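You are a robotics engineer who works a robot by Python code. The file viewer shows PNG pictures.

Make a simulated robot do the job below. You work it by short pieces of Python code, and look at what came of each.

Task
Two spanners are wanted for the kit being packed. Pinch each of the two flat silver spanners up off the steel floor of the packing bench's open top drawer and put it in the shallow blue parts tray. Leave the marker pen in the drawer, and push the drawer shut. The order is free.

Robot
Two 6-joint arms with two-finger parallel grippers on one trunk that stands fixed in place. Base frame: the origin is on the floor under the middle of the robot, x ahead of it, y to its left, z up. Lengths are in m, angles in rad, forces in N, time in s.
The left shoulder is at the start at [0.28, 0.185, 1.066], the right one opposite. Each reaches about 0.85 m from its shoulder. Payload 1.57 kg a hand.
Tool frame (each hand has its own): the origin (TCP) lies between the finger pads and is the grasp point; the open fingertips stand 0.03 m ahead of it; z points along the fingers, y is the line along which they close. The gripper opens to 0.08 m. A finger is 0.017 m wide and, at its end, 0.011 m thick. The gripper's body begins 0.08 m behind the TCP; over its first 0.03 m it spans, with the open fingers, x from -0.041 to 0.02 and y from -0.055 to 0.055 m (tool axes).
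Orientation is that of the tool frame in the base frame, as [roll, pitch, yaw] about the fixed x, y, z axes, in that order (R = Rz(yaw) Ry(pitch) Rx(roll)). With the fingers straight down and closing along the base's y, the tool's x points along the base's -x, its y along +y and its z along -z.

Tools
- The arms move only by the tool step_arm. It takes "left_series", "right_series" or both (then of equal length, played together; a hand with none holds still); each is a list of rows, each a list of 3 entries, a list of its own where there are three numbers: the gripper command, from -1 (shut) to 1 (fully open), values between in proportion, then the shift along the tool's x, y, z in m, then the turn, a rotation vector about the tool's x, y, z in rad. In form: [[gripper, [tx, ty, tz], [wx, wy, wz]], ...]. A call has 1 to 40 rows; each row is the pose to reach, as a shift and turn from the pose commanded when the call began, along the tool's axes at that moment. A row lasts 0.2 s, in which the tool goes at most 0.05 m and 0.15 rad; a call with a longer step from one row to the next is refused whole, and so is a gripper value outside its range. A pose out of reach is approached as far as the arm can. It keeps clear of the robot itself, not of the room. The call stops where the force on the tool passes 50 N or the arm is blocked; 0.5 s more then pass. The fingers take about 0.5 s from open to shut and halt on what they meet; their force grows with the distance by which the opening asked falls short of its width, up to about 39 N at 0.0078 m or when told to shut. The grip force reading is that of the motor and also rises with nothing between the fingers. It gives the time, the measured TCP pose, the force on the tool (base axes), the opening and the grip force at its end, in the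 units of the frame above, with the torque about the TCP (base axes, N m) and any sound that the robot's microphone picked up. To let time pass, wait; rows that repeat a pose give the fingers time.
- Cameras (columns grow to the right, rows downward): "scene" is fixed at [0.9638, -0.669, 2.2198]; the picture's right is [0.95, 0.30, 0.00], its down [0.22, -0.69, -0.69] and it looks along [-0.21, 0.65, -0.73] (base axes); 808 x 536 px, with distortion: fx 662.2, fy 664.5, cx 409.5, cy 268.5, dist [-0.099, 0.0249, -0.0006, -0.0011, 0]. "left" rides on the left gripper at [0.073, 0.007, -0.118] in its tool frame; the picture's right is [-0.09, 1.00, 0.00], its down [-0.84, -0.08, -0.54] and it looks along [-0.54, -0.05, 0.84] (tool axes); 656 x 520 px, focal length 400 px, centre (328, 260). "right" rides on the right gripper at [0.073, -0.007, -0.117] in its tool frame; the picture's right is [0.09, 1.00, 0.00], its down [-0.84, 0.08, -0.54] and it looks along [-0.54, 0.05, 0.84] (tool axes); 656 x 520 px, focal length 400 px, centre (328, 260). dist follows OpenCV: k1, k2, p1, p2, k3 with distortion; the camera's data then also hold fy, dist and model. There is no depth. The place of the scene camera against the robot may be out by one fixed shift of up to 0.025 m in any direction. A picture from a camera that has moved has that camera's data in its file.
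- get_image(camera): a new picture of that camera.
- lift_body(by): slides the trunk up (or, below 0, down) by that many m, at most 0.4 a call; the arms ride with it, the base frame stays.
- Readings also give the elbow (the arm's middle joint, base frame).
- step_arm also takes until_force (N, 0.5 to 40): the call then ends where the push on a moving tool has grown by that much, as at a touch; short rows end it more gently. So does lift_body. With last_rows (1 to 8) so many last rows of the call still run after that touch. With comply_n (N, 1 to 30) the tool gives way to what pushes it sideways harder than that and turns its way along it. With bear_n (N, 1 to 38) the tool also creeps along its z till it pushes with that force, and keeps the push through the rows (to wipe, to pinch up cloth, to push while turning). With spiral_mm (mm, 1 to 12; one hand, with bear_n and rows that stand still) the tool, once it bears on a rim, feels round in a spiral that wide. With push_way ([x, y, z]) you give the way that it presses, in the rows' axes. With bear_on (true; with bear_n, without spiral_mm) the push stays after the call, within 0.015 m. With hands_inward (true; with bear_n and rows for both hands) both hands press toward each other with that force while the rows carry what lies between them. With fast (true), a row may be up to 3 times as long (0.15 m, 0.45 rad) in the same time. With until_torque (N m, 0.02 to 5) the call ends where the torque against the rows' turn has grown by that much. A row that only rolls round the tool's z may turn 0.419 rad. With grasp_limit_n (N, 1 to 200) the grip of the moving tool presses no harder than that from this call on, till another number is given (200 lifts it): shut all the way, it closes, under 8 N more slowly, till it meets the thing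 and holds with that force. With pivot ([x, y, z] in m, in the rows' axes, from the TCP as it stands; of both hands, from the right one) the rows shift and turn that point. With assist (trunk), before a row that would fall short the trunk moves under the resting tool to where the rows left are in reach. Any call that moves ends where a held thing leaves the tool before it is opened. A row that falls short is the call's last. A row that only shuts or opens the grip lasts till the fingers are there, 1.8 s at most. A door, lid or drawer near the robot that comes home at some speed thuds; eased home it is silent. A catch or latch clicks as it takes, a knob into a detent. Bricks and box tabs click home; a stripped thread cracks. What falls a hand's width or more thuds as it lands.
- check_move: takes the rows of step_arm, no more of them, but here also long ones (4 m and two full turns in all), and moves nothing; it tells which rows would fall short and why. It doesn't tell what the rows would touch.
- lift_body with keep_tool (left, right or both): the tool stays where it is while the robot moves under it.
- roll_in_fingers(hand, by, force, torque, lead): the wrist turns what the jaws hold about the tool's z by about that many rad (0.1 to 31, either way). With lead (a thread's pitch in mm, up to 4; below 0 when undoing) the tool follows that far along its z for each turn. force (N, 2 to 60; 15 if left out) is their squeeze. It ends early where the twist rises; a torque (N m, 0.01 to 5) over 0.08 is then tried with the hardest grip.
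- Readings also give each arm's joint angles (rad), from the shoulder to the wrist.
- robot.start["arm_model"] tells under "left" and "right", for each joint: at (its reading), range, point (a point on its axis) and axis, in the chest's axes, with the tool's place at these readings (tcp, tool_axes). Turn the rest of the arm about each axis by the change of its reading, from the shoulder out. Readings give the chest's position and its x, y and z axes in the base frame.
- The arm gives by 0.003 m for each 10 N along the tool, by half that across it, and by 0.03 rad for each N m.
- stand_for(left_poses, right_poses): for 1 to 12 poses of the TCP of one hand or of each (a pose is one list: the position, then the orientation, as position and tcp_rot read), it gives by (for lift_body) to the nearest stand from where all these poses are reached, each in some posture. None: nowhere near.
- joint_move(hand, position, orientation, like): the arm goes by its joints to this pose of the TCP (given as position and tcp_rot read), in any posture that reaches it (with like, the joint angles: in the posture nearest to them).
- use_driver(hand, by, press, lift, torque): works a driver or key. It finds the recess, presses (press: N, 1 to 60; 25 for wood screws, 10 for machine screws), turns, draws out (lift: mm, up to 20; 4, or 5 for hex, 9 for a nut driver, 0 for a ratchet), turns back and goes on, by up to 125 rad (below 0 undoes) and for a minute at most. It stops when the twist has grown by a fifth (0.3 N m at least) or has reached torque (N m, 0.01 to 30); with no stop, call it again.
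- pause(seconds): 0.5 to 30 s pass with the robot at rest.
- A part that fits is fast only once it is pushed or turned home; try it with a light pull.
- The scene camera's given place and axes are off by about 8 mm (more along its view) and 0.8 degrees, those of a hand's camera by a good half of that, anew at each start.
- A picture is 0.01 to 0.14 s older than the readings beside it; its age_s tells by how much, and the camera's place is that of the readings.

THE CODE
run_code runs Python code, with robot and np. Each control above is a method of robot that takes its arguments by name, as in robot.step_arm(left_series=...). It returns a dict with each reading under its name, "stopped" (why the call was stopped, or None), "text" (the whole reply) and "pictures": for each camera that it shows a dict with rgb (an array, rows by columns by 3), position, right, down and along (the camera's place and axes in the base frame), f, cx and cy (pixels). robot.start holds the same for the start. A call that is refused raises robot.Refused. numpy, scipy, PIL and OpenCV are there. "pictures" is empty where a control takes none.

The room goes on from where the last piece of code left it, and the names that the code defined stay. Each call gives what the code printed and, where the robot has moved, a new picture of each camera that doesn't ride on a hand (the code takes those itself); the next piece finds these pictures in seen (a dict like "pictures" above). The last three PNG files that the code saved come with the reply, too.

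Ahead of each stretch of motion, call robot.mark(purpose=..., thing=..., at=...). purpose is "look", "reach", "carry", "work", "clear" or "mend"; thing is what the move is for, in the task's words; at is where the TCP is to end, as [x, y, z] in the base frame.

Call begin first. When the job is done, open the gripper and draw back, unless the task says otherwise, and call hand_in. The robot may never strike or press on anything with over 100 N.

Request:
begin()

```text
The code runs in /workdir/runs/start0.
clock: 0.0
left_position: [0.3983, 0.4603, 1.2127]
left_tcp_rot: [-3.141, -0.001, 3.141]
left_ft_force: [0.4, 0.0, 0.8]
left_wrist_torque: [0.0, -0.01, -0.02]
left_grip_width: 0.08
left_grasp_force: 0.0
left_joint angles: [1.166, -0.079, 0.0, 1.63, 0.0, 1.592, -1.166]
left_elbow: [0.2845, 0.1955, 1.3951]
right_position: [0.6164, 0.068, 1.2362]
right_tcp_rot: [3.14, 0.001, 3.141]
right_ft_force: [0.0, -0.1, 0.1]
right_wrist_torque: [0.01, -0.04, 0.01]
right_grip_width: 0.0799
right_grasp_force: 0.1
right_joint angles: [-0.642, 0.342, 0.0, 1.012, 0.0, 1.785, 0.642]
right_elbow: [0.3958, -0.1002, 1.3626]
trunk travel left (down, up): [-0.661, 0.329]
chest position: [0.2802, 0.0011, 1.0655]
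chest axes: [[1.0, 0.0, -0.0001], [0.0, 1.0, -0.0001], [0.0001, 0.0001, 1.0]]
at 0 s; pictures: scene
```

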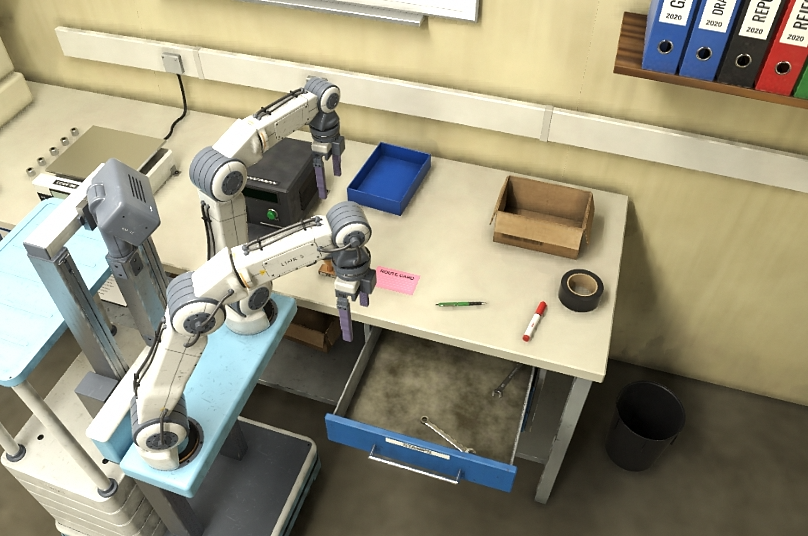

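```python
from PIL import Image
import cv2, json
print(robot.start.keys())
print(robot.start['text'])
print(robot.start['arm_model'])
pics={}
for c in ['scene','left','right']:
    r=robot.get_image(camera=c)
    p=r['pictures'][c]; pics[c]=p
    print(c,{k:v for k,v in p.items() if k!='rgb'})
    Image.fromarray(p['rgb']).save(c+'0.png')
Image.fromarray(pics['scene']['rgb']).crop((300,260,640,520)).resize((1360,1040),Image.BICUBIC).save('scene0c.png')
```

```text
dict_keys(['stopped', 'text', 'clock', 'left_position', 'left_tcp_rot', 'left_ft_force', 'left_wrist_torque', 'left_grip_width', 'left_grasp_force', 'left_joint angles', 'left_elbow', 'right_position', 'right_tcp_rot', 'right_ft_force', 'right_wrist_torque', 'right_grip_width', 'right_grasp_force', 'right_joint angles', 'right_elbow', 'trunk travel left (down, up)', 'chest position', 'chest axes', 'pictures', 'arm_model'])
clock: 0.0
left_position: [0.3983, 0.4603, 1.2127]
left_tcp_rot: [-3.141, -0.001, 3.141]
left_ft_force: [0.4, 0.0, 0.8]
left_wrist_torque: [0.0, -0.01, -0.02]
left_grip_width: 0.08
left_grasp_force: 0.0
left_joint angles: [1.166, -0.079, 0.0, 1.63, 0.0, 1.592, -1.166]
left_elbow: [0.2845, 0.1955, 1.3951]
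right_position: [0.6164, 0.068, 1.2362]
right_tcp_rot: [3.14, 0.001, 3.141]
right_ft_force: [0.0, -0.1, 0.1]
right_wrist_torque: [0.01, -0.04, 0.01]
right_grip_width: 0.0799
right_grasp_force: 0.1
right_joint angles: [-0.642, 0.342, 0.0, 1.012, 0.0, 1.785, 0.642]
right_elbow: [0.3958, -0.1002, 1.3626]
trunk travel left (down, up): [-0.661, 0.329]
chest position: [0.2802, 0.0011, 1.0655]
chest axes: [[1.0, 0.0, -0.0001], [0.0, 1.0, -0.0001], [0.0001, 0.0001, 1.0]]
{'left': {'at': [1.16588, -0.07871, 0.0, 1.62944, -0.00017, 1.59087, -1.16588], 'range': [[-1.95477, 1.95477], [-0.31416, 2.70526], [0.0, 0.0], [0.03491, 2.56563], [-2.86234, 2.86234], [-2.00713, 2.00713], [-3.00197, 3.00197]], 'point': [[-0.0001, 0.1849, -0.0999], [-0.0001, 0.1849, 0.0001], [-0.0031, 0.1778, 0.0984], [0.0037, 0.1937, 0.3305], [0.0401, 0.2787, 0.3679], [0.1181, 0.4608, 0.3719], [0.1181, 0.4608, 0.3019]], 'axis': [[-0.0001, -0.0001, 1.0], [-0.9192, 0.3939, 0.0], [0.0, 0.0, 0.0], [-0.9192, 0.3939, 0.0], [-0.3938, -0.919, -0.0202], [-0.9192, 0.3939, 0.0001], [0.0, -0.0001, 1.0]], 'slides': [False, False, False, False, False, False, False], 'tcp': [0.1181, 0.4608, 0.1469], 'tool_axes': [[-1.0, 0.0, 0.0], [0.0, 1.0, 0.0001], [0.0, 0.0001, -1.0]]}, 'right': {'at': [-0.64246, 0.34243, 0.0, 1.01281, 0.0, 1.78634, 0.64246], 'range': [[-1.95477, 1.95477], [-0.31416, 2.70526], [0.0, 0.0], [0.03491, 2.56563], [-2.86234, 2.86234], [-2.00713, 2.00713], [-3.00197, 3.00197]], 'point': [[-0.0001, -0.1851, -0.0999], [-0.0001, -0.1851, 0.0001], [0.0264, -0.1652, 0.093], [0.115, -0.0989, 0.2977], [0.1819, -0.0489, 0.3523], [0.3368, 0.0671, 0.3947], [0.3368, 0.0671, 0.3247]], 'axis': [[0.0001, 0.0001, -1.0], [-0.5992, 0.8006, 0.0], [0.0, 0.0, 0.0], [-0.5992, 0.8006, 0.0], [0.782, 0.5853, 0.214], [-0.5992, 0.8006, -0.0001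], [0.0001, 0.0, -1.0]], 'slides': [False, False, False, False, False, False, False], 'tcp': [0.3368, 0.0671, 0.1697], 'tool_axes': [[-1.0, -0.0001, -0.0001], [-0.0001, 1.0, 0.0], [0.0001, 0.0, -1.0]]}}
scene {'position': array([ 0.9638, -0.669 ,  2.2198]), 'right': array([0.9528, 0.3035, 0.    ]), 'down': array([ 0.2209, -0.6933, -0.686 ]), 'along': array([-0.2082,  0.6536, -0.7276]), 'f': 662.2, 'cx': 409.5, 'cy': 268.5, 'fy': 664.5, 'dist': array([-0.099 ,  0.0249, -0.0006, -0.0011,  0.    ]), 'model': 'radial', 'age_s': 0.048}
left {'position': array([0.3249, 0.4672, 1.3318]), 'right': array([ 0.0908,  0.9958, -0.001 ]), 'down': array([ 0.8363, -0.0757,  0.5429]), 'along': array([ 0.5406, -0.0501, -0.8398]), 'f': 400.2, 'cx': 328.0, 'cy': 260.0, 'age_s': 0.044}
right {'position': array([0.5434, 0.0611, 1.3527]), 'right': array([-9.060e-02,  9.958e-01, -5.000e-04]), 'down': array([0.8368, 0.0764, 0.5422]), 'along': array([ 0.54  ,  0.0487, -0.8403]), 'f': 400.2, 'cx': 328.0, 'cy': 260.0, 'age_s': 0.054}
at 0 s; pictures: left0.png, right0.png, scene0c.png
```

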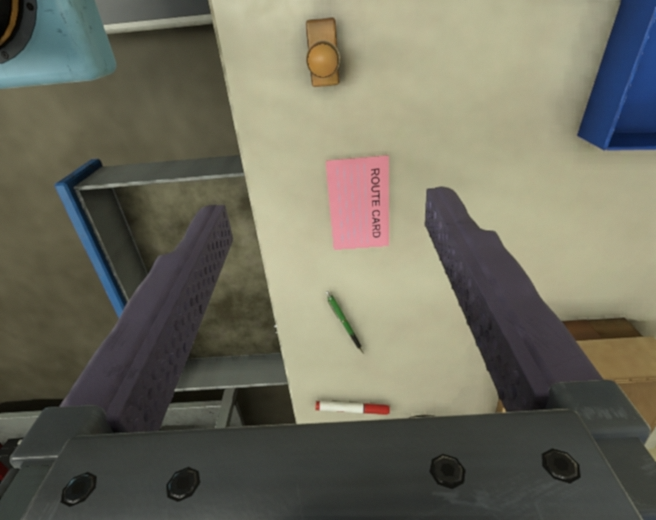

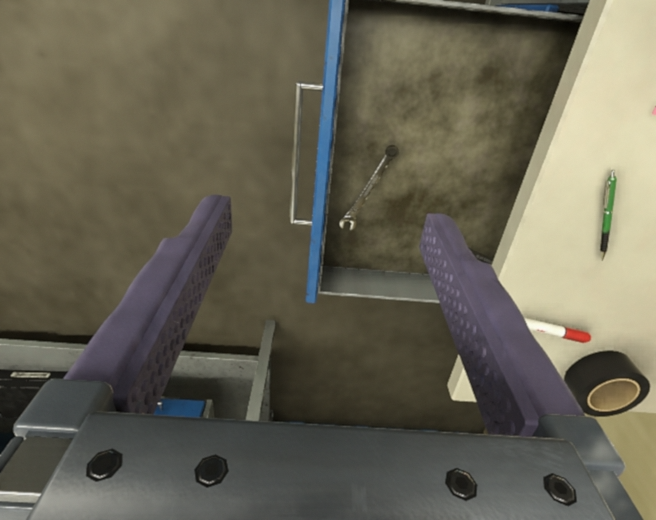

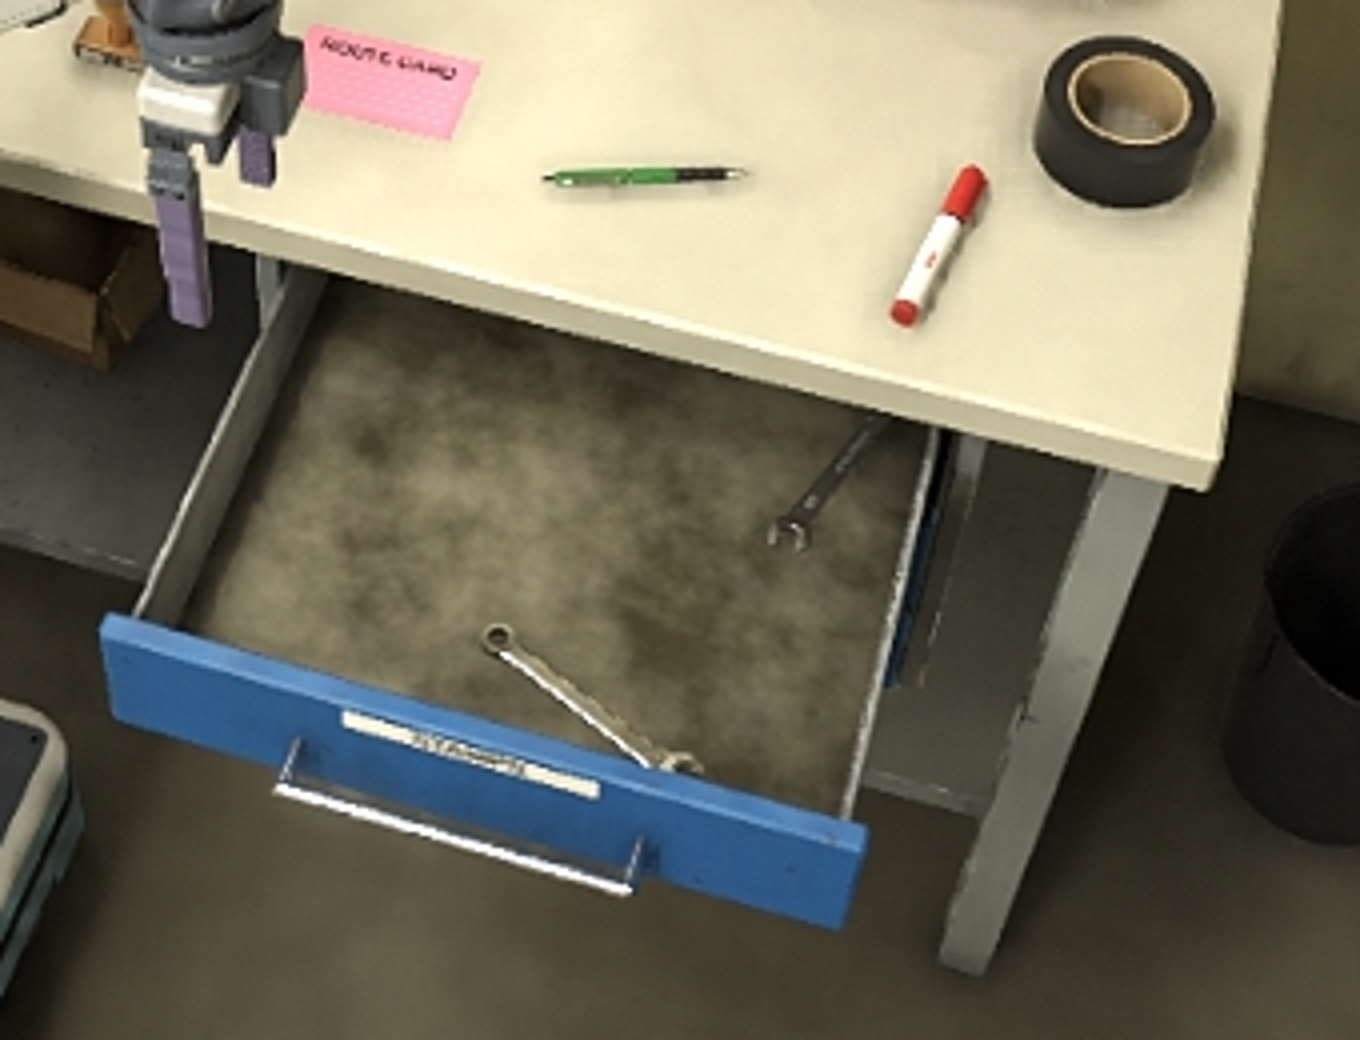

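```python
def ray(p,u,v):
    if 'dist' in p:
        K=np.array([[p['f'],0,p['cx']],[0,p['fy'],p['cy']],[0,0,1]])
        x,y=cv2.undistortPoints(np.array([[[u,v]]],float),K,np.array(p['dist']))[0,0]
    else:
        x=(u-p['cx'])/p['f']; y=(v-p['cy'])/p['f']
    d=x*np.array(p['right'])+y*np.array(p['down'])+np.array(p['along'])
    return np.array(p['position']),d/np.linalg.norm(d)
def onz(p,u,v,z):
    o,d=ray(p,u,v); return o+d*(z-o[2])/d[2]
def proj(p,X):
    X=np.array(X,float)-p['position']
    c=np.array([X@p['right'],X@p['down'],X@p['along']])
    if 'dist' in p:
        K=np.array([[p['f'],0,p['cx']],[0,p['fy'],p['cy']],[0,0,1]])
        return cv2.projectPoints(c[None],np.zeros(3),np.zeros(3),K,np.array(p['dist']))[0][0,0]
    return np.array([p['cx']+p['f']*c[0]/c[2],p['cy']+p['f']*c[1]/c[2]])
def tri(*obs):
    A=np.zeros((3,3));b=np.zeros(3);rs=[]
    for p,u,v in obs:
        o,d=ray(p,u,v);M=np.eye(3)-np.outer(d,d);A+=M;b+=M@o;rs.append((o,M))
    X=np.linalg.solve(A,b)
    return X.round(4),[round(float(np.linalg.norm(M@(X-o))),4) for o,M in rs]
def crop(p,box,s,name):
    im=Image.fromarray(p['rgb']).crop(box); im=im.resize((im.width*s,im.height*s),Image.BICUBIC); im.save(name)
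S,L,Rr=pics['scene'],pics['left'],pics['right']
def sc(u,v): return (S,300+u/4-0.5,260+v/4-0.5)
print('pen tip',tri(sc(748,172),(L,364,353),(Rr,602,261)))
print('pen end',tri(sc(543,178),(L,328,292),(Rr,613,170)))
print('marker cap',tri(sc(974,168),(L,389,409),(Rr,590,338)))
print('ring',tri(sc(497,637),(Rr,391,151)))
print('front top right',tri(sc(863,826),(Rr,312,302)))
print('front top left',tri(sc(105,618),(L,58,184)))
print('handle l',tri(sc(278,790),(Rr,298,85)))
print('handle r',tri(sc(630,889),(Rr,292,221)))
print('table corner',tri(sc(1222,458),(Rr,452,400)))
crop(Rr,(270,0,656,330),3,'a.png')
crop(L,(40,130,330,420),4,'b.png')
crop(S,(320,120,470,240),8,'c.png')
```

```text
pen tip (array([0.8137, 0.4824, 0.8698]), [0.0042, 0.0054, 0.0057])
pen end (array([0.6836, 0.4357, 0.8689]), [0.0046, 0.0047, 0.0048])
marker cap (array([0.9558, 0.5239, 0.8759]), [0.0056, 0.008, 0.004])
ring (array([0.7318, 0.1781, 0.7293]), [0.0007, 0.0007])
front top right (array([0.9815, 0.0743, 0.8111]), [0.0019, 0.0019])
front top left (array([0.5079, 0.0734, 0.8047]), [0.0042, 0.0042])
handle l (array([0.6422, 0.0264, 0.7515]), [0.0026, 0.0026])
handle r (array([0.8595, 0.0286, 0.7481]), [0.0003, 0.0003])
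table corner (array([1.1443, 0.3493, 0.8682]), [0.0021, 0.0021])
at 0 s; pictures: a.png, b.png, c.png
```

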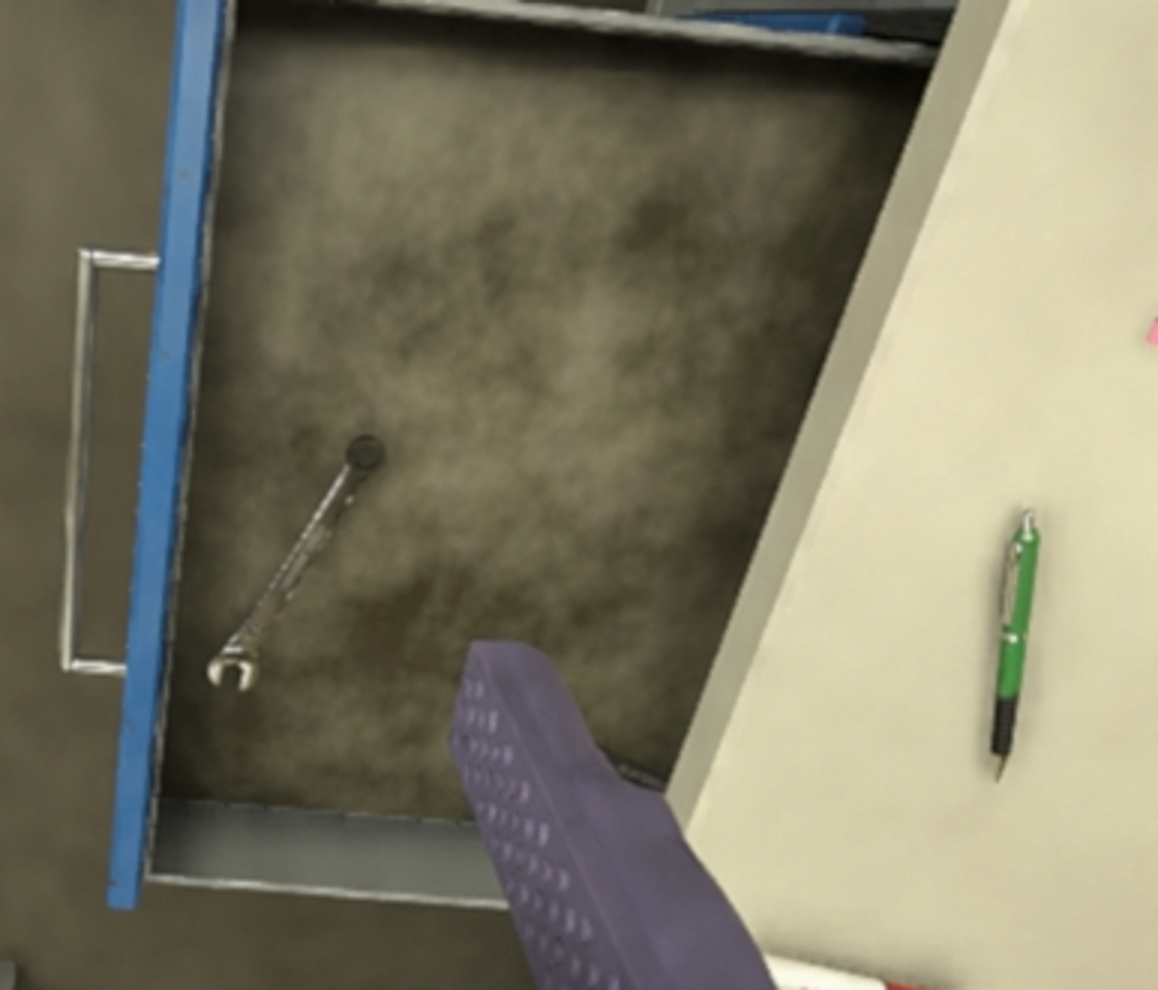

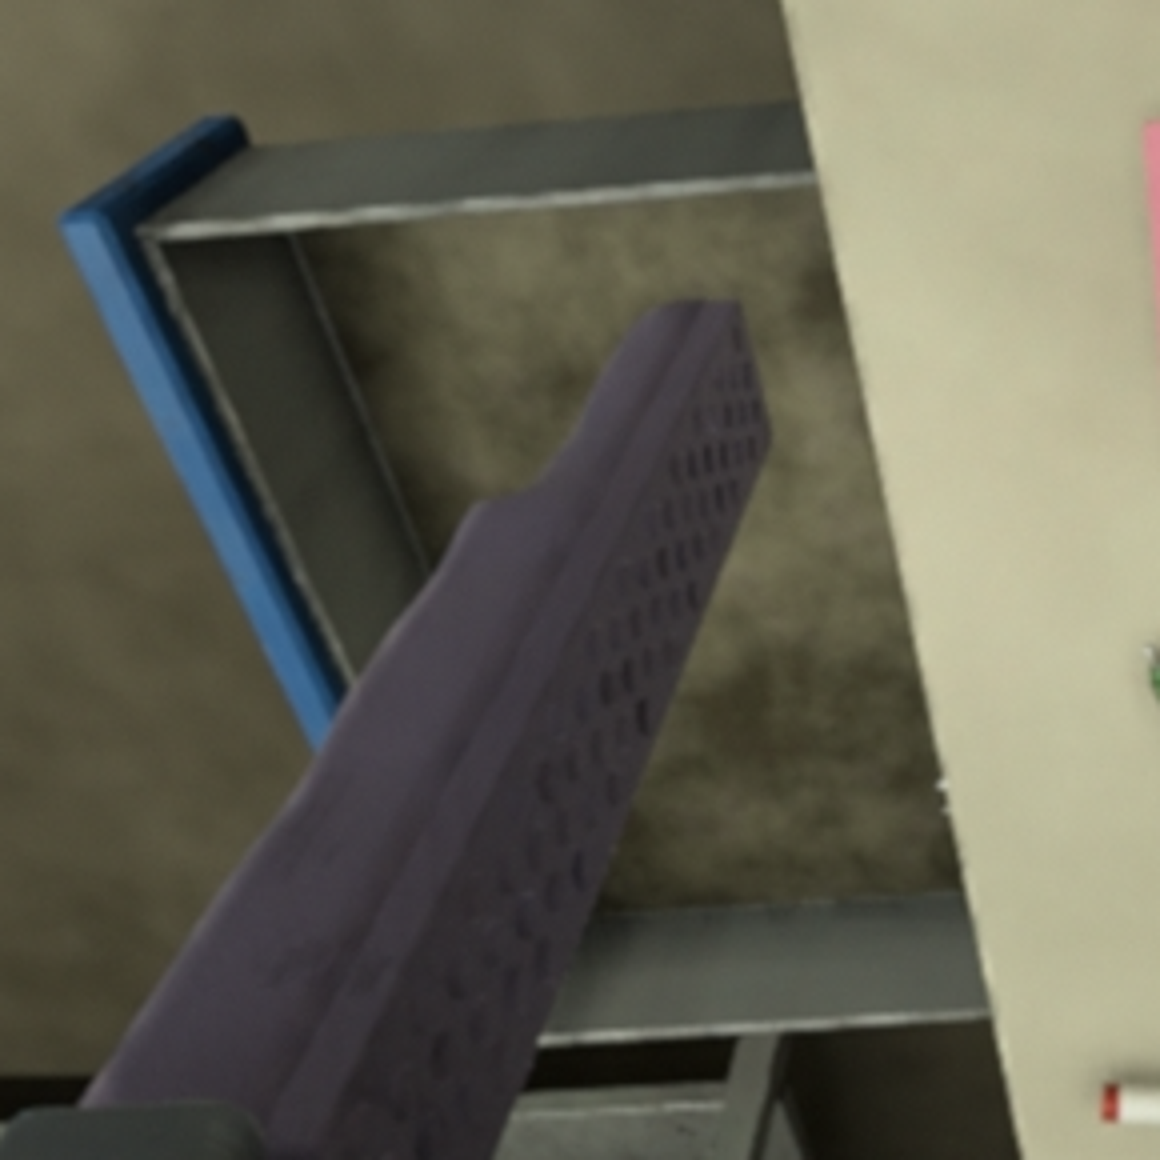

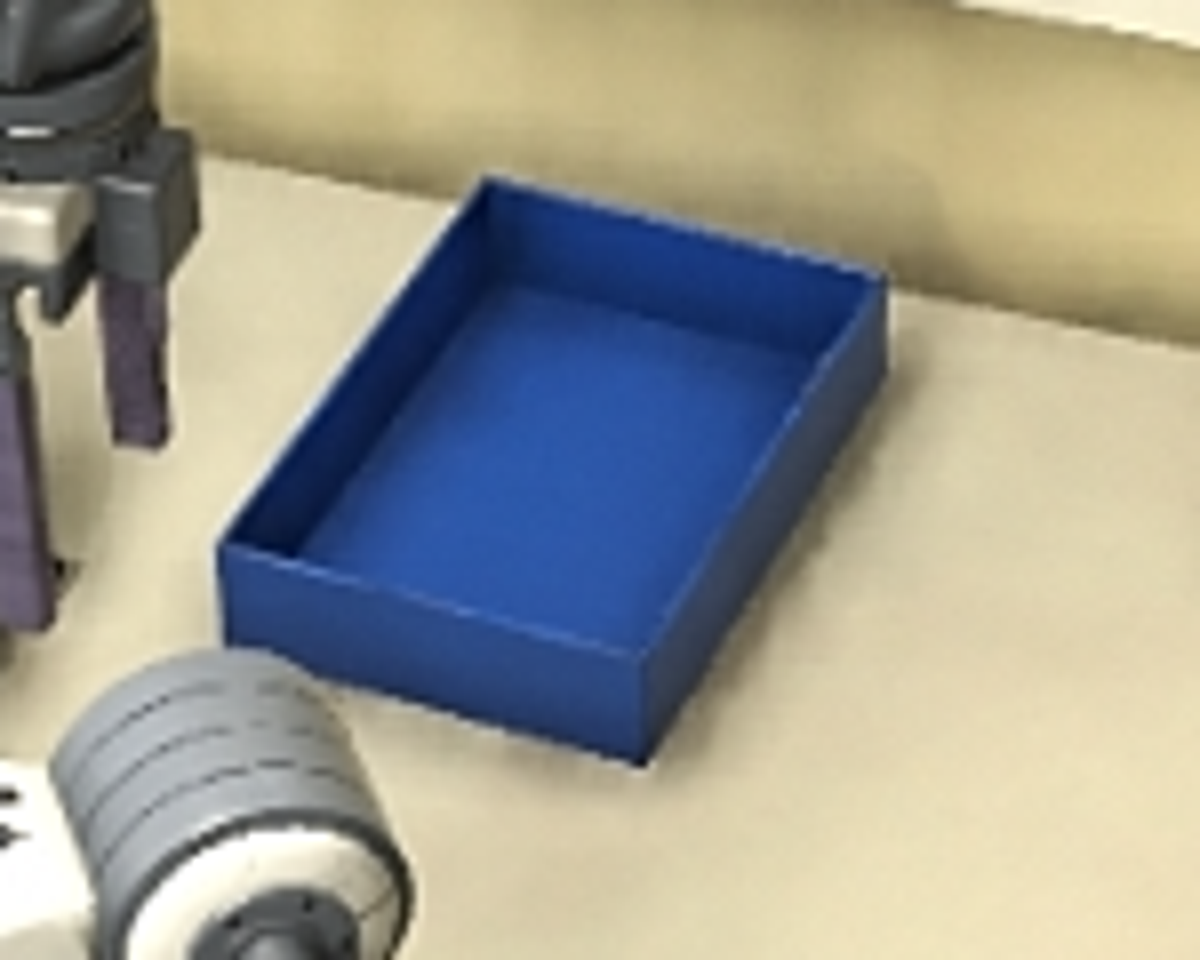

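```python
zf=0.727; zt=0.865
for n,(u,v) in dict(s2head=(788,535),s2far=(875,425),s1ring=(497,637),s1head=(680,770)).items():
    print(n,onz(*sc(u,v),zf).round(3))
print('s1 head R',onz(Rr,270+233/3,670/3,zf).round(3), 'ring', onz(Rr,270+365/3,453/3,zf).round(3))
print('s2 R',onz(Rr,270+640/3,775/3,zf).round(3))
print('s2 L',onz(L,40+945/4,130+800/4,zf).round(3))
for u,v in [(1222,458),(700,333),(210,215)]: print('edge',onz(*sc(u,v),zt).round(3))
for u,v in [(1210,490),(700,370),(215,250)]: print('edge lower',[onz(*sc(u,v),z).round(3) for z in (0.835,0.825)])
for u,v in [(780,0),(1022,1160)]: print('edge L',onz(L,40+u/4,130+v/4,zt).round(3))
for u,v in [(1010,0),(685,830)]: print('edge R',onz(Rr,270+u/3,v/3,zt).round(3))
for u,v in [(960,0),(665,790)]: print('edge R lower',onz(Rr,270+u/3,v/3,zt-0.03).round(3))
def sc2(u,v): return (S,320+u/8-0.5,120+v/8-0.5)
for u,v in [(225,645),(643,768),(888,375)]: print('tray bottom',onz(*sc2(u,v),zt).round(3))
for u,v in [(220,545),(643,655),(886,275),(487,177)]: print('tray top',onz(*sc2(u,v),zt+0.05).round(3))
print('tray L bottom',onz(L,578,135,zt).round(3),'top',onz(L,604,149,zt+.05).round(3))
print(tri(sc2(643,768),(L,578,135)),tri(sc2(643,655),(L,604,149)))
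print('right wall top',onz(Rr,270+150/3,878/3,0.80).round(3),onz(Rr,270+505/3,905/3,0.80).round(3),'bottom',onz(Rr,270+160/3,797/3,zf).round(3),onz(Rr,270+470/3,823/3,zf).round(3))
print('right wall top S',onz(*sc(848,815),.8).round(3),onz(*sc(935,435),.8).round(3))
print('right wall L',onz(L,40+540/4,130+1040/4,.8).round(3),onz(L,40+985/4,130+1015/4,.8).round(3),onz(L,40+960/4,130+893/4,zf).round(3))
crop(S,(470,345,560,415),12,'a.png')
```

```text
s2head [0.893 0.311 0.727]
s2far [0.931 0.415 0.727]
s1ring [0.732 0.18  0.727]
s1head [0.867 0.124 0.727]
s1 head R [0.866 0.125 0.727] ring [0.732 0.179 0.727]
s2 R [0.916 0.384 0.727]
s2 L [0.873 0.311 0.727]
edge [1.145 0.354 0.865]
edge [0.813 0.351 0.865]
edge [0.48  0.347 0.865]
edge lower [array([1.145, 0.351, 0.835]), array([1.146, 0.358, 0.825])]
edge lower [array([0.817, 0.345, 0.835]), array([0.816, 0.352, 0.825])]
edge lower [array([0.484, 0.343, 0.835]), array([0.48 , 0.35 , 0.825])]
edge L [0.439 0.349 0.865]
edge L [0.975 0.346 0.865]
edge R [0.516 0.344 0.865]
edge R [0.863 0.345 0.865]
edge R lower [0.516 0.344 0.835]
edge R lower [0.859 0.344 0.835]
tray bottom [0.304 0.768 0.865]
tray bottom [0.481 0.75  0.865]
tray bottom [0.502 1.008 0.865]
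tray top [0.305 0.769 0.915]
tray top [0.479 0.757 0.915]
tray top [0.5   1.009 0.915]
tray top [0.324 1.023 0.915]
tray L bottom [0.48  0.742 0.865] top [0.481 0.744 0.915]
(array([0.4813, 0.744 , 0.8671]), [0.0027, 0.0027]) (array([0.4811, 0.7439, 0.9217]), [0.0042, 0.0042])
right wall top [0.967 0.085 0.8  ] [0.968 0.295 0.8  ] bottom [0.959 0.09  0.727] [0.961 0.287 0.727]
right wall top S [0.973 0.086 0.8  ] [0.971 0.366 0.8  ]
right wall L [0.949 0.102 0.8  ] [0.95  0.327 0.8  ] [0.939 0.308 0.727]
at 0 s; pictures: a.png
```

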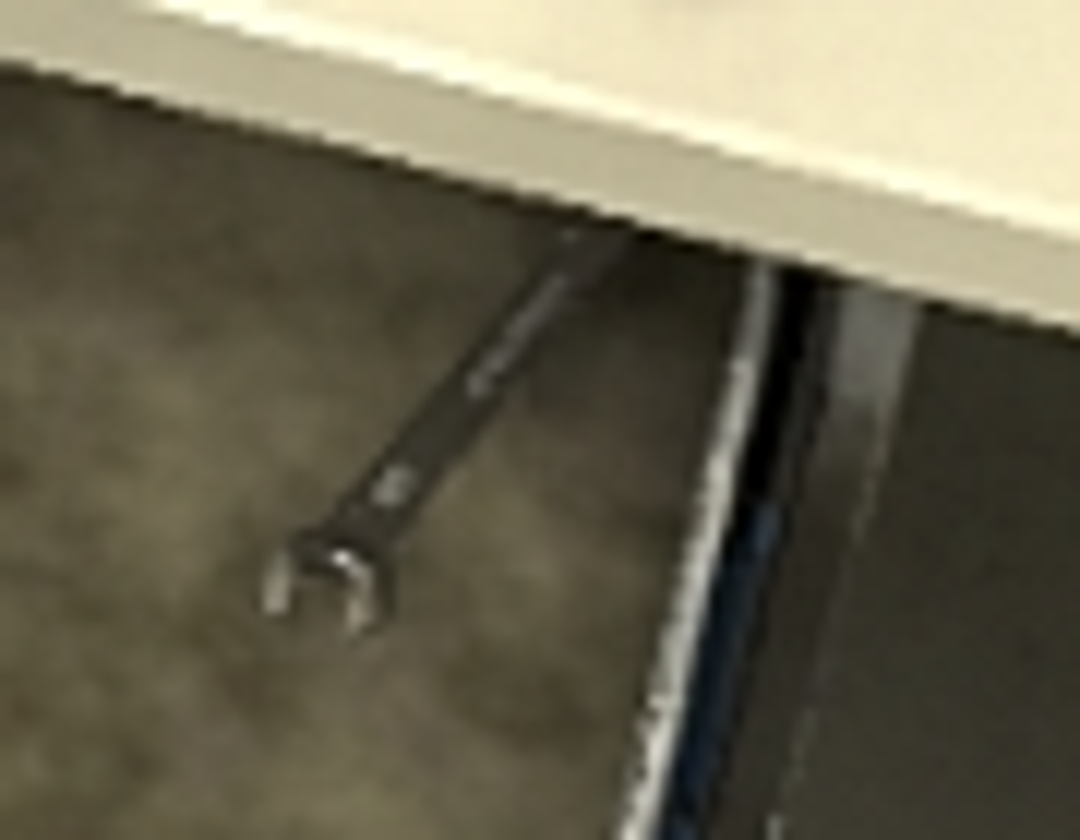

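```python
from scipy.spatial.transform import Rotation as Rot, RotationSpline, Slerp
from scipy.interpolate import PchipInterpolator, CubicSpline
from scipy.optimize import least_squares
AM=robot.start['arm_model']
st=robot.start
def fk(h,q,chest=None):
    m=AM[h]; R=np.eye(3); t=np.zeros(3); pts=[]
    for i in range(7):
        a=np.array(m['axis'][i]); p=np.array(m['point'][i]); pts.append(R@p+t)
        if np.linalg.norm(a)<.5: continue
        Ri=Rot.from_rotvec(a*(q[i]-m['at'][i])).as_matrix()
        t=R@(p-Ri@p)+t; R=R@Ri
    c=np.array(st['chest position'] if chest is None else chest)
    return R@np.array(m['tcp'])+t+c, R@np.array(m['tool_axes']).T, np.array(pts)+c
def ik(h,P,R,q0,chest=None):
    idx=[0,1,3,4,5,6]
    def f(x):
        q=np.zeros(7);q[idx]=x;p,r,_=fk(h,q,chest)
        return np.r_[p-P,0.3*Rot.from_matrix(r.T@R).as_rotvec()]
    rg=np.array(AM[h]['range'])[idx]
    s=least_squares(f,np.clip(np.array(q0)[idx],rg[:,0]+1e-4,rg[:,1]-1e-4),bounds=(rg[:,0],rg[:,1]))
    q=np.zeros(7);q[idx]=s.x;return q,np.linalg.norm(s.fun)
def pose(h,s=None):
    s=s or st
    return np.array(s[h+'_position']),Rot.from_euler('xyz',s[h+'_tcp_rot']).as_matrix()
D=np.diag([-1.,1,-1])
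def ori(yaw,tilt,roll=0):  # degrees; fingers lean toward heading 'yaw'
    return Rot.from_euler('z',yaw,degrees=True).as_matrix()@Rot.from_euler('x',roll,degrees=True).as_matrix()@Rot.from_euler('y',-tilt,degrees=True).as_matrix()@D
def g(w): return float(np.clip(2*w/0.08-1,-1,1))
def plan(h,wps,n=None,v=0.04,w=0.12,start=None):
    P0,R0=start or pose(h)
    Ps=np.array([P0]+[np.array(x[0],float) for x in wps]); Rs=Rot.from_matrix([R0]+[x[1] for x in wps])
    d=[max(np.linalg.norm(Ps[i+1]-Ps[i])/v,(Rs[i].inv()*Rs[i+1]).magnitude()/w,1e-3) for i in range(len(wps))]
    s=np.r_[0,np.cumsum(d)]
    if n is None: n=int(np.ceil(s[-1]))+2
    k=np.arange(n)+.5; vel=np.minimum(1,np.minimum(k,n-k)/2.0); u=np.cumsum(vel)/vel.sum()*s[-1]; u[-1]=s[-1]
    pi=PchipInterpolator(s,Ps); ri=Slerp(s,Rs)
    return [(pi(x),ri(min(x,s[-1])).as_matrix()) for x in u]
def rows(h,path,grip,start=None):
    P0,R0=start or pose(h)
    gs=np.full(len(path),grip) if np.isscalar(grip) else np.linspace(grip[0],grip[1],len(path)+1)[1:]
    return [[float(gi),(R0.T@(P-P0)).tolist(),Rot.from_matrix(R0.T@R).as_rotvec().tolist()] for (P,R),gi in zip(path,gs)]
def sim(h,path,q=None,every=2):
    q=st[h+'_joint angles'] if q is None else q
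    for i,(P,R) in enumerate(path):
        q,e=ik(h,P,R,q)
        if i%every==0 or i==len(path)-1:
            pts=fk(h,q)[2]; print(i,P.round(3),q.round(2),round(e,4),'elb',pts[3].round(2),'wr',pts[5].round(2))
    return q
def show(r):
    global st
    st=r
    print('stopped',r['stopped'])
    print(r['text'])
def snap(c,name=None):
    p=robot.get_image(camera=c)['pictures'][c]
    if name: Image.fromarray(p['rgb']).save(name)
    return p
np.set_printoptions(suppress=True,linewidth=160)
R1=ori(-22,20)
RR=Rot.from_euler('x',55,degrees=True).as_matrix()@D
print(R1[:,2],RR[:,2])
pl=plan('left',[([0.70,0.195,0.89],R1)],n=16)
pr=plan('right',[([0.70,-0.07,0.87],RR)],n=16)
q=sim('left',pl); qr=sim('right',pr)
def tcp(tip,R): return np.array(tip)-0.03*R[:,2]
for nm,tip,R in [('s1',[0.80,0.152,0.728],R1),('s2',[0.905,0.352,0.728],ori(70,32)),('tray1',[0.44,0.86,0.872],ori(84,20)),('tray1b',[0.44,0.86,0.872],ori(84,24)),('tray2',[0.37,0.885,0.872],ori(84,32))]:
    qq,e=ik('left',tcp(tip,R),R,q); print(nm,qq.round(2),round(e,4),np.linalg.norm(fk('left',qq)[2][5]-fk('left',qq)[2][1]).round(3))
    print(robot.check_move(left_series=rows('left',[(tcp(tip,R),R)],0))['text'])
sim('right',plan('right',[(tcp([0.72,0.06,0.785],RR),RR),(tcp([0.72,0.37,0.785],RR),RR)],start=pr[-1]),qr)
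for u,v in [(287,229),(322,196)]: print('dev',onz(S,u,v,zt).round(3))
print([proj(S,[0.2,0.62,z]).round() for z in (0.865,0.95,1.0)])
crop(S,(200,100,440,300),5,'a.png')
```

```text
[ 0.31711555 -0.128123   -0.93969262] [ 0.          0.81915204 -0.57357644]
0 [0.404 0.456 1.207] [ 1.14 -0.09  0.    1.66  0.01  1.57 -1.15] 0.0 elb [0.28 0.19 1.4 ] wr [0.4  0.46 1.43]
2 [0.441 0.422 1.167] [ 1.01 -0.14  0.    1.85  0.05  1.42 -1.07] 0.0 elb [0.27 0.18 1.4 ] wr [0.43 0.42 1.39]
4 [0.484 0.384 1.12 ] [ 0.84 -0.15  0.    2.02  0.09  1.23 -0.98] 0.0 elb [0.27 0.17 1.4 ] wr [0.46 0.39 1.34]
6 [0.528 0.347 1.074] [ 0.67 -0.11  0.    2.15  0.14  1.02 -0.9 ] 0.0 elb [0.28 0.18 1.4 ] wr [0.5  0.36 1.3 ]
8 [0.571 0.309 1.028] [ 0.5  -0.02  0.    2.24  0.2   0.8  -0.85] 0.0 elb [0.3  0.2  1.39] wr [0.53 0.32 1.25]
10 [0.614 0.271 0.982] [ 0.35  0.12  0.    2.27  0.29  0.58 -0.85] 0.0 elb [0.35 0.21 1.39] wr [0.56 0.29 1.2 ]
12 [0.657 0.233 0.936] [ 0.22  0.29  0.    2.25  0.44  0.39 -0.94] 0.0 elb [0.4  0.21 1.37] wr [0.59 0.26 1.15]
14 [0.695 0.2   0.896] [ 0.12  0.45  0.    2.19  0.69  0.26 -1.15] 0.0 elb [0.45 0.21 1.35] wr [0.62 0.23 1.11]
15 [0.7   0.195 0.89 ] [ 0.11  0.47  0.    2.18  0.74  0.24 -1.19] 0.0 elb [0.46 0.21 1.34] wr [0.63 0.22 1.1 ]
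0 [0.618 0.066 1.23 ] [-0.63  0.32  0.    1.06  0.01  1.74  0.63] 0.0 elb [ 0.39 -0.1   1.37] wr [0.62 0.06 1.45]
2 [0.628 0.048 1.184] [-0.52  0.23  0.    1.36  0.12  1.48  0.52] 0.0 elb [ 0.38 -0.13  1.38] wr [0.63 0.02 1.41]
4 [0.64  0.029 1.132] [-0.4   0.2   0.    1.61  0.27  1.24  0.32] 0.0 elb [ 0.37 -0.15  1.38] wr [ 0.64 -0.03  1.35]
6 [0.652 0.009 1.079] [-0.27  0.22  0.    1.79  0.46  1.06  0.06] 0.0 elb [ 0.38 -0.16  1.38] wr [ 0.65 -0.08  1.29]
8 [ 0.664 -0.011  1.027] [-0.14  0.31  0.    1.91  0.68  0.96 -0.27] 0.0 elb [ 0.41 -0.16  1.37] wr [ 0.66 -0.13  1.22]
10 [ 0.676 -0.031  0.975] [-0.03  0.46  0.    1.96  0.91  0.94 -0.61] 0.0 elb [ 0.46 -0.18  1.34] wr [ 0.68 -0.17  1.15]
12 [ 0.688 -0.05   0.922] [ 0.08  0.65  0.    1.94  1.07  0.99 -0.9 ] 0.0 elb [ 0.51 -0.2   1.31] wr [ 0.69 -0.22  1.08]
14 [ 0.699 -0.068  0.877] [ 0.16  0.84  0.    1.87  1.15  1.07 -1.08] 0.0 elb [ 0.55 -0.23  1.26] wr [ 0.7  -0.25  1.01]
15 [ 0.7  -0.07  0.87] [ 0.17  0.87  0.    1.85  1.15  1.08 -1.1 ] 0.0 elb [ 0.55 -0.23  1.25] wr [ 0.7  -0.25  1.  ]
s1 [-0.    0.97  0.    1.76  1.02  0.15 -1.37] 0.0 0.45
every row is in reach
s2 [ 0.07  1.37  0.    0.87  2.4  -0.81 -1.49] 0.0 0.593
every row is in reach
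tray1 [ 1.32  1.17  0.    0.68 -0.06  0.94  0.17] 0.0 0.608
every row is in reach
tray1b [ 1.32  1.09  0.    0.88 -0.09  0.76  0.2 ] 0.0 0.591
every row is in reach
tray2 [ 1.44  1.03  0.    1.07 -0.03  0.49  0.05] 0.0 0.57
every row is in reach
0 [ 0.702 -0.062  0.863] [ 0.15  0.89  0.    1.84  1.17  1.07 -1.1 ] 0.0 elb [ 0.55 -0.22  1.24] wr [ 0.7  -0.25  0.99]
2 [ 0.716 -0.006  0.816] [ 0.01  1.03  0.    1.75  1.32  1.01 -1.14] 0.0 elb [ 0.58 -0.19  1.2 ] wr [ 0.72 -0.19  0.94]
4 [0.72  0.064 0.802] [-0.14  1.08  0.    1.7   1.45  0.96 -1.12] 0.0 elb [ 0.58 -0.14  1.19] wr [ 0.72 -0.12  0.93]
6 [0.72  0.139 0.802] [-0.31  1.1   0.    1.62  1.56  0.9  -1.05] 0.0 elb [ 0.57 -0.09  1.18] wr [ 0.72 -0.05  0.93]
8 [0.72  0.218 0.802] [-0.46  1.15  0.    1.47  1.61  0.83 -0.92] 0.0 elb [ 0.56 -0.04  1.17] wr [0.72 0.03 0.93]
10 [0.72  0.302 0.802] [-0.6   1.25  0.    1.22  1.57  0.74 -0.7 ] 0.0 elb [ 0.55 -0.    1.14] wr [0.72 0.12 0.93]
12 [0.72  0.345 0.802] [-0.67  1.32  0.    1.03  1.49  0.7  -0.53] 0.0 elb [0.54 0.02 1.11] wr [0.72 0.16 0.93]
dev [0.178 0.591 0.865]
dev [0.219 0.762 0.865]
[array([298., 224.]), array([294., 203.]), array([292., 189.])]
at 0 s; pictures: scene, a.png
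```

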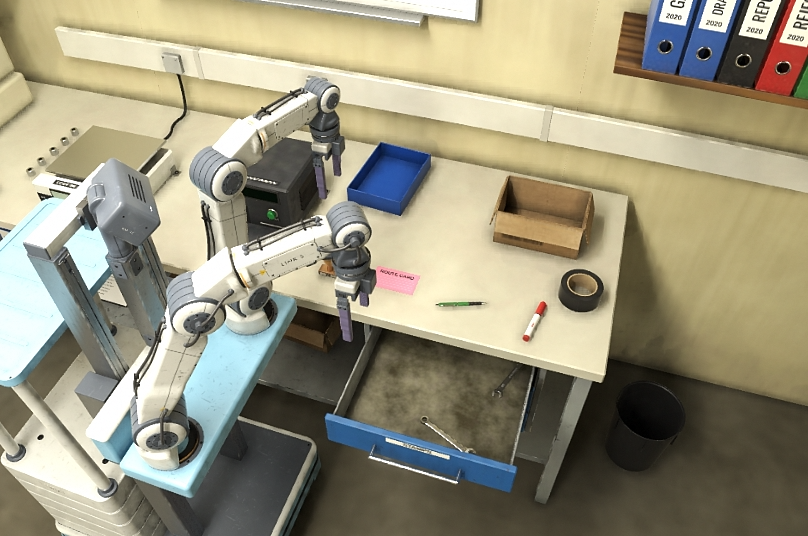

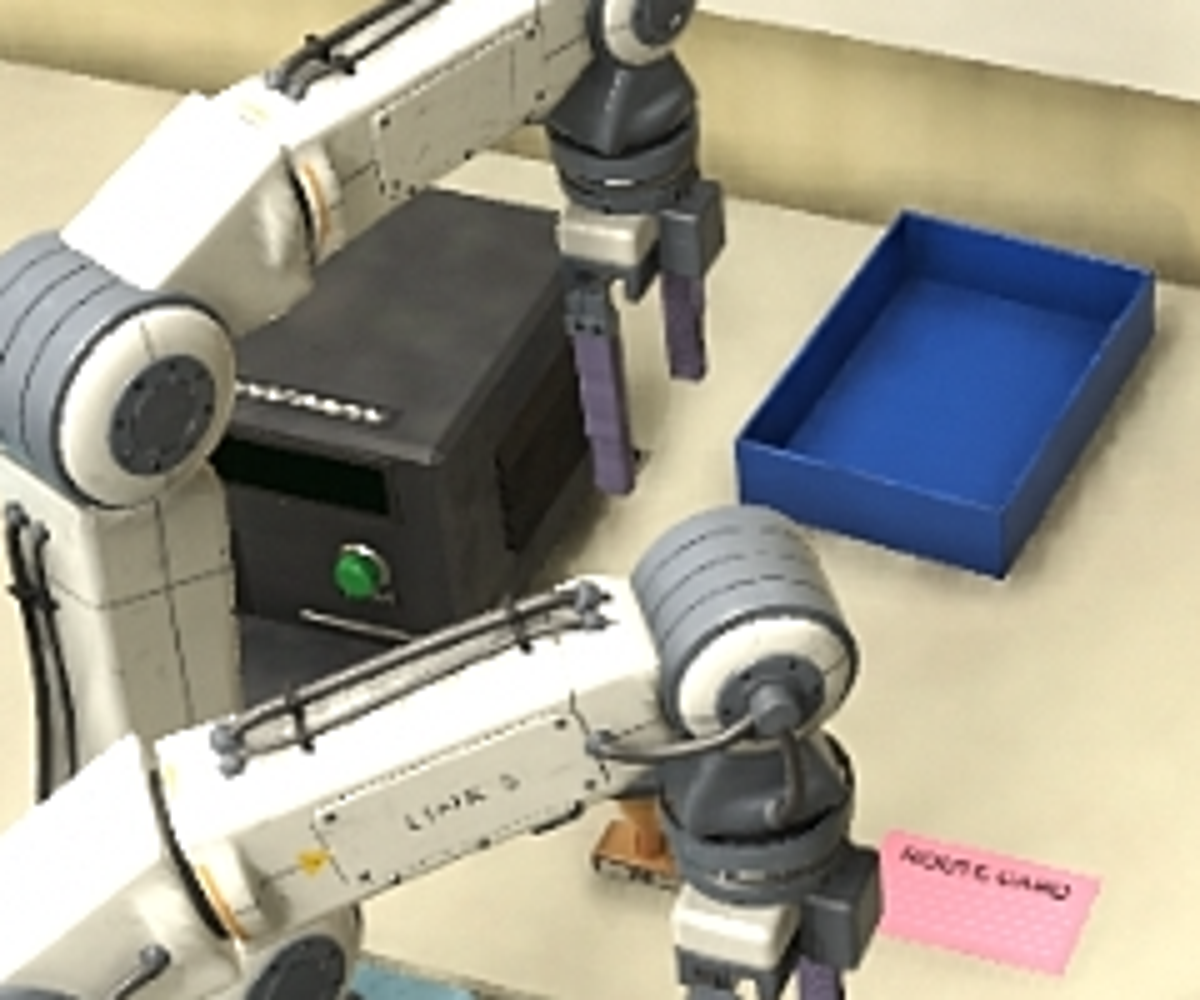

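```python
pl=plan('left',[([0.73,0.18,0.86],R1)],n=17)
pr=plan('right',[([0.70,-0.07,0.87],RR)],n=17)
a=rows('left',pl,(1,g(0.05))); b=rows('right',pr,1.0)
print(robot.check_move(left_series=a,right_series=b)['text'])
robot.mark(purpose='reach',thing='flat silver spanner near the drawer front',at=[0.73,0.18,0.86])
show(robot.step_arm(left_series=a,right_series=b))
L1=snap('left','a.png'); R1p=snap('right','b.png')
```

```text
every row is in reach
stopped None
clock: 4.5
left_position: [0.7303, 0.182, 0.8601]
left_tcp_rot: [3.14, 0.348, 2.759]
left_ft_force: [-0.2, -0.4, -0.7]
left_wrist_torque: [-0.01, -0.01, -0.02]
left_grip_width: 0.0493
left_grasp_force: 0.0
left_joint angles: [0.066, 0.607, 0.0, 2.066, 0.771, 0.213, -1.185]
left_elbow: [0.4969, 0.1984, 1.3178]
right_position: [0.7001, -0.0723, 0.8696]
right_tcp_rot: [2.181, -0.005, -3.141]
right_ft_force: [1.0, -0.6, -0.7]
right_wrist_torque: [-0.01, -0.02, 0.0]
right_grip_width: 0.0799
right_grasp_force: 0.0
right_joint angles: [0.168, 0.876, 0.0, 1.843, 1.145, 1.087, -1.091]
right_elbow: [0.5489, -0.231, 1.2489]
left joints allow a turn about the tool's z of: [1.745, -4.189]
right joints allow a turn about the tool's z of: [4.014, -1.92]
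trunk travel left (down, up): [-0.661, 0.329]
chest position: [0.2802, 0.001, 1.0655]
chest axes: [[1.0, -0.0001, -0.0001], [0.0001, 1.0, 0.0], [0.0001, 0.0, 1.0]]
at 4 s; pictures: scene, a.png, b.png
```

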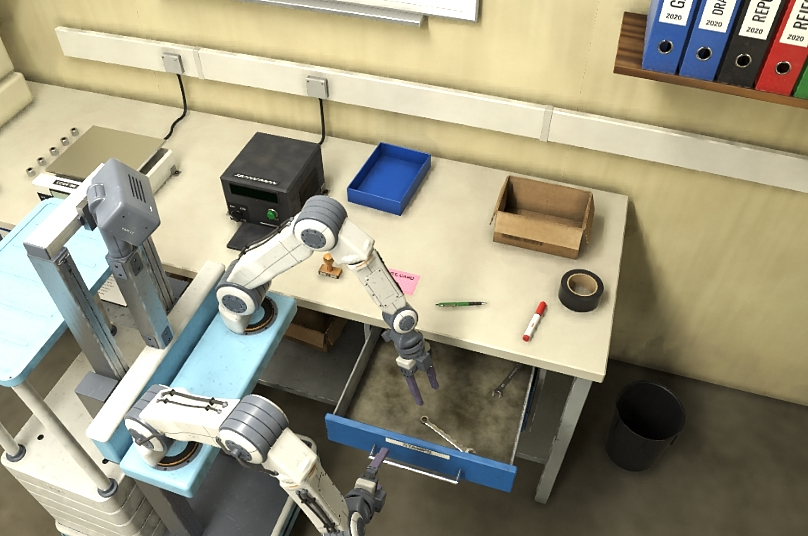

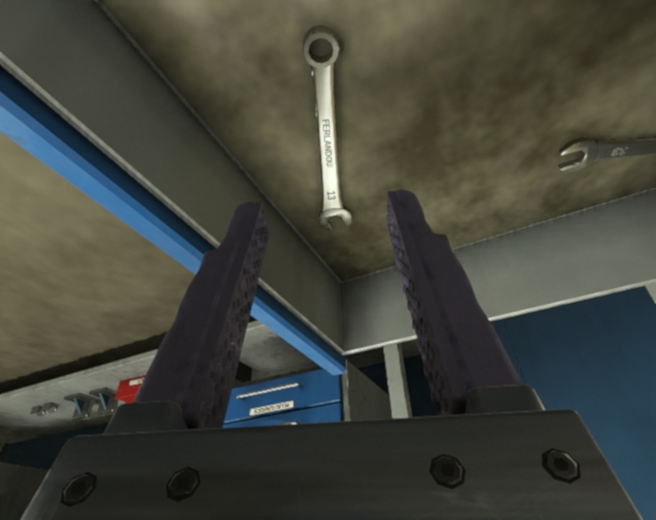

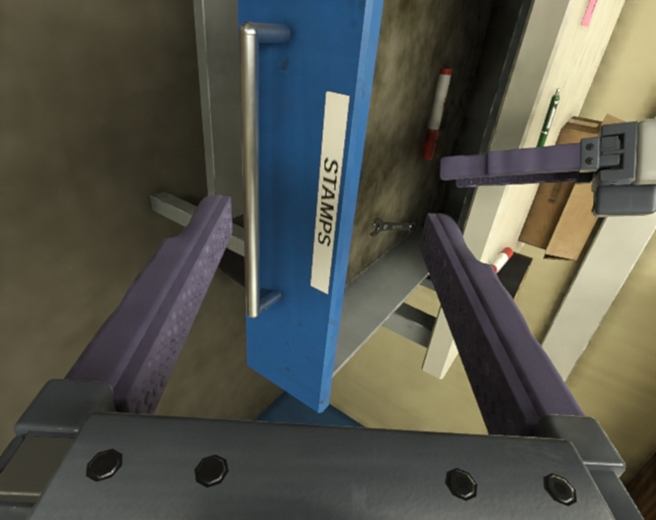

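```python
crop(L1,(230,10,430,250),5,'a.png')
crop(R1p,(340,170,460,280),9,'b.png')
crop(L1,(536,110,656,200),9,'c.png')
print(tri((L1,321,47),(Rr,391.3,150.7),sc(497,637)))
print(tri((L1,336,218),(Rr,347.3,223)))
print(onz(L1,321,47,.73),onz(L1,336,218,.73))
print(tri((L1,572,156),(R1p,375,227),sc(788,535)))
print('corner floor',tri((L1,343,282),(Rr,323,265.5)),'top',tri((L1,344,353),(Rr,320,292.5)))
print('marker',onz(R1p,446,70,.735),onz(R1p,428,158,.735))
print('s2 ring',onz(R1p,410,226,.73),onz(R1p,375,227,.73))
print('handle',tri((R1p,248,30),(Rr,298,85),sc(278,790)),tri((R1p,253,314),(Rr,292,221),sc(630,889)))
```

```text
(array([0.7309, 0.1833, 0.7172]), [0.0035, 0.0046, 0.0021])
(array([0.8775, 0.1251, 0.6985]), [0.0029, 0.0029])
[0.72213449 0.18744572 0.73      ] [0.84358666 0.13722012 0.73      ]
(array([0.8944, 0.3175, 0.7068]), [0.0033, 0.0039, 0.0061])
corner floor (array([0.9737, 0.0878, 0.6993]), [0.0037, 0.0037]) top (array([0.9771, 0.083 , 0.7814]), [0.0043, 0.0043])
marker [0.68315218 0.38385794 0.735     ] [0.80117705 0.39172929 0.735     ]
s2 ring [0.91639463 0.39437307 0.73      ] [0.8678553  0.26260481 0.73      ]
handle (array([0.6423, 0.0269, 0.7409]), [0.0034, 0.0038, 0.0049]) (array([0.8611, 0.0285, 0.7404]), [0.0037, 0.002, 0.0041])
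at 4 s; pictures: a.png, b.png, c.png
```

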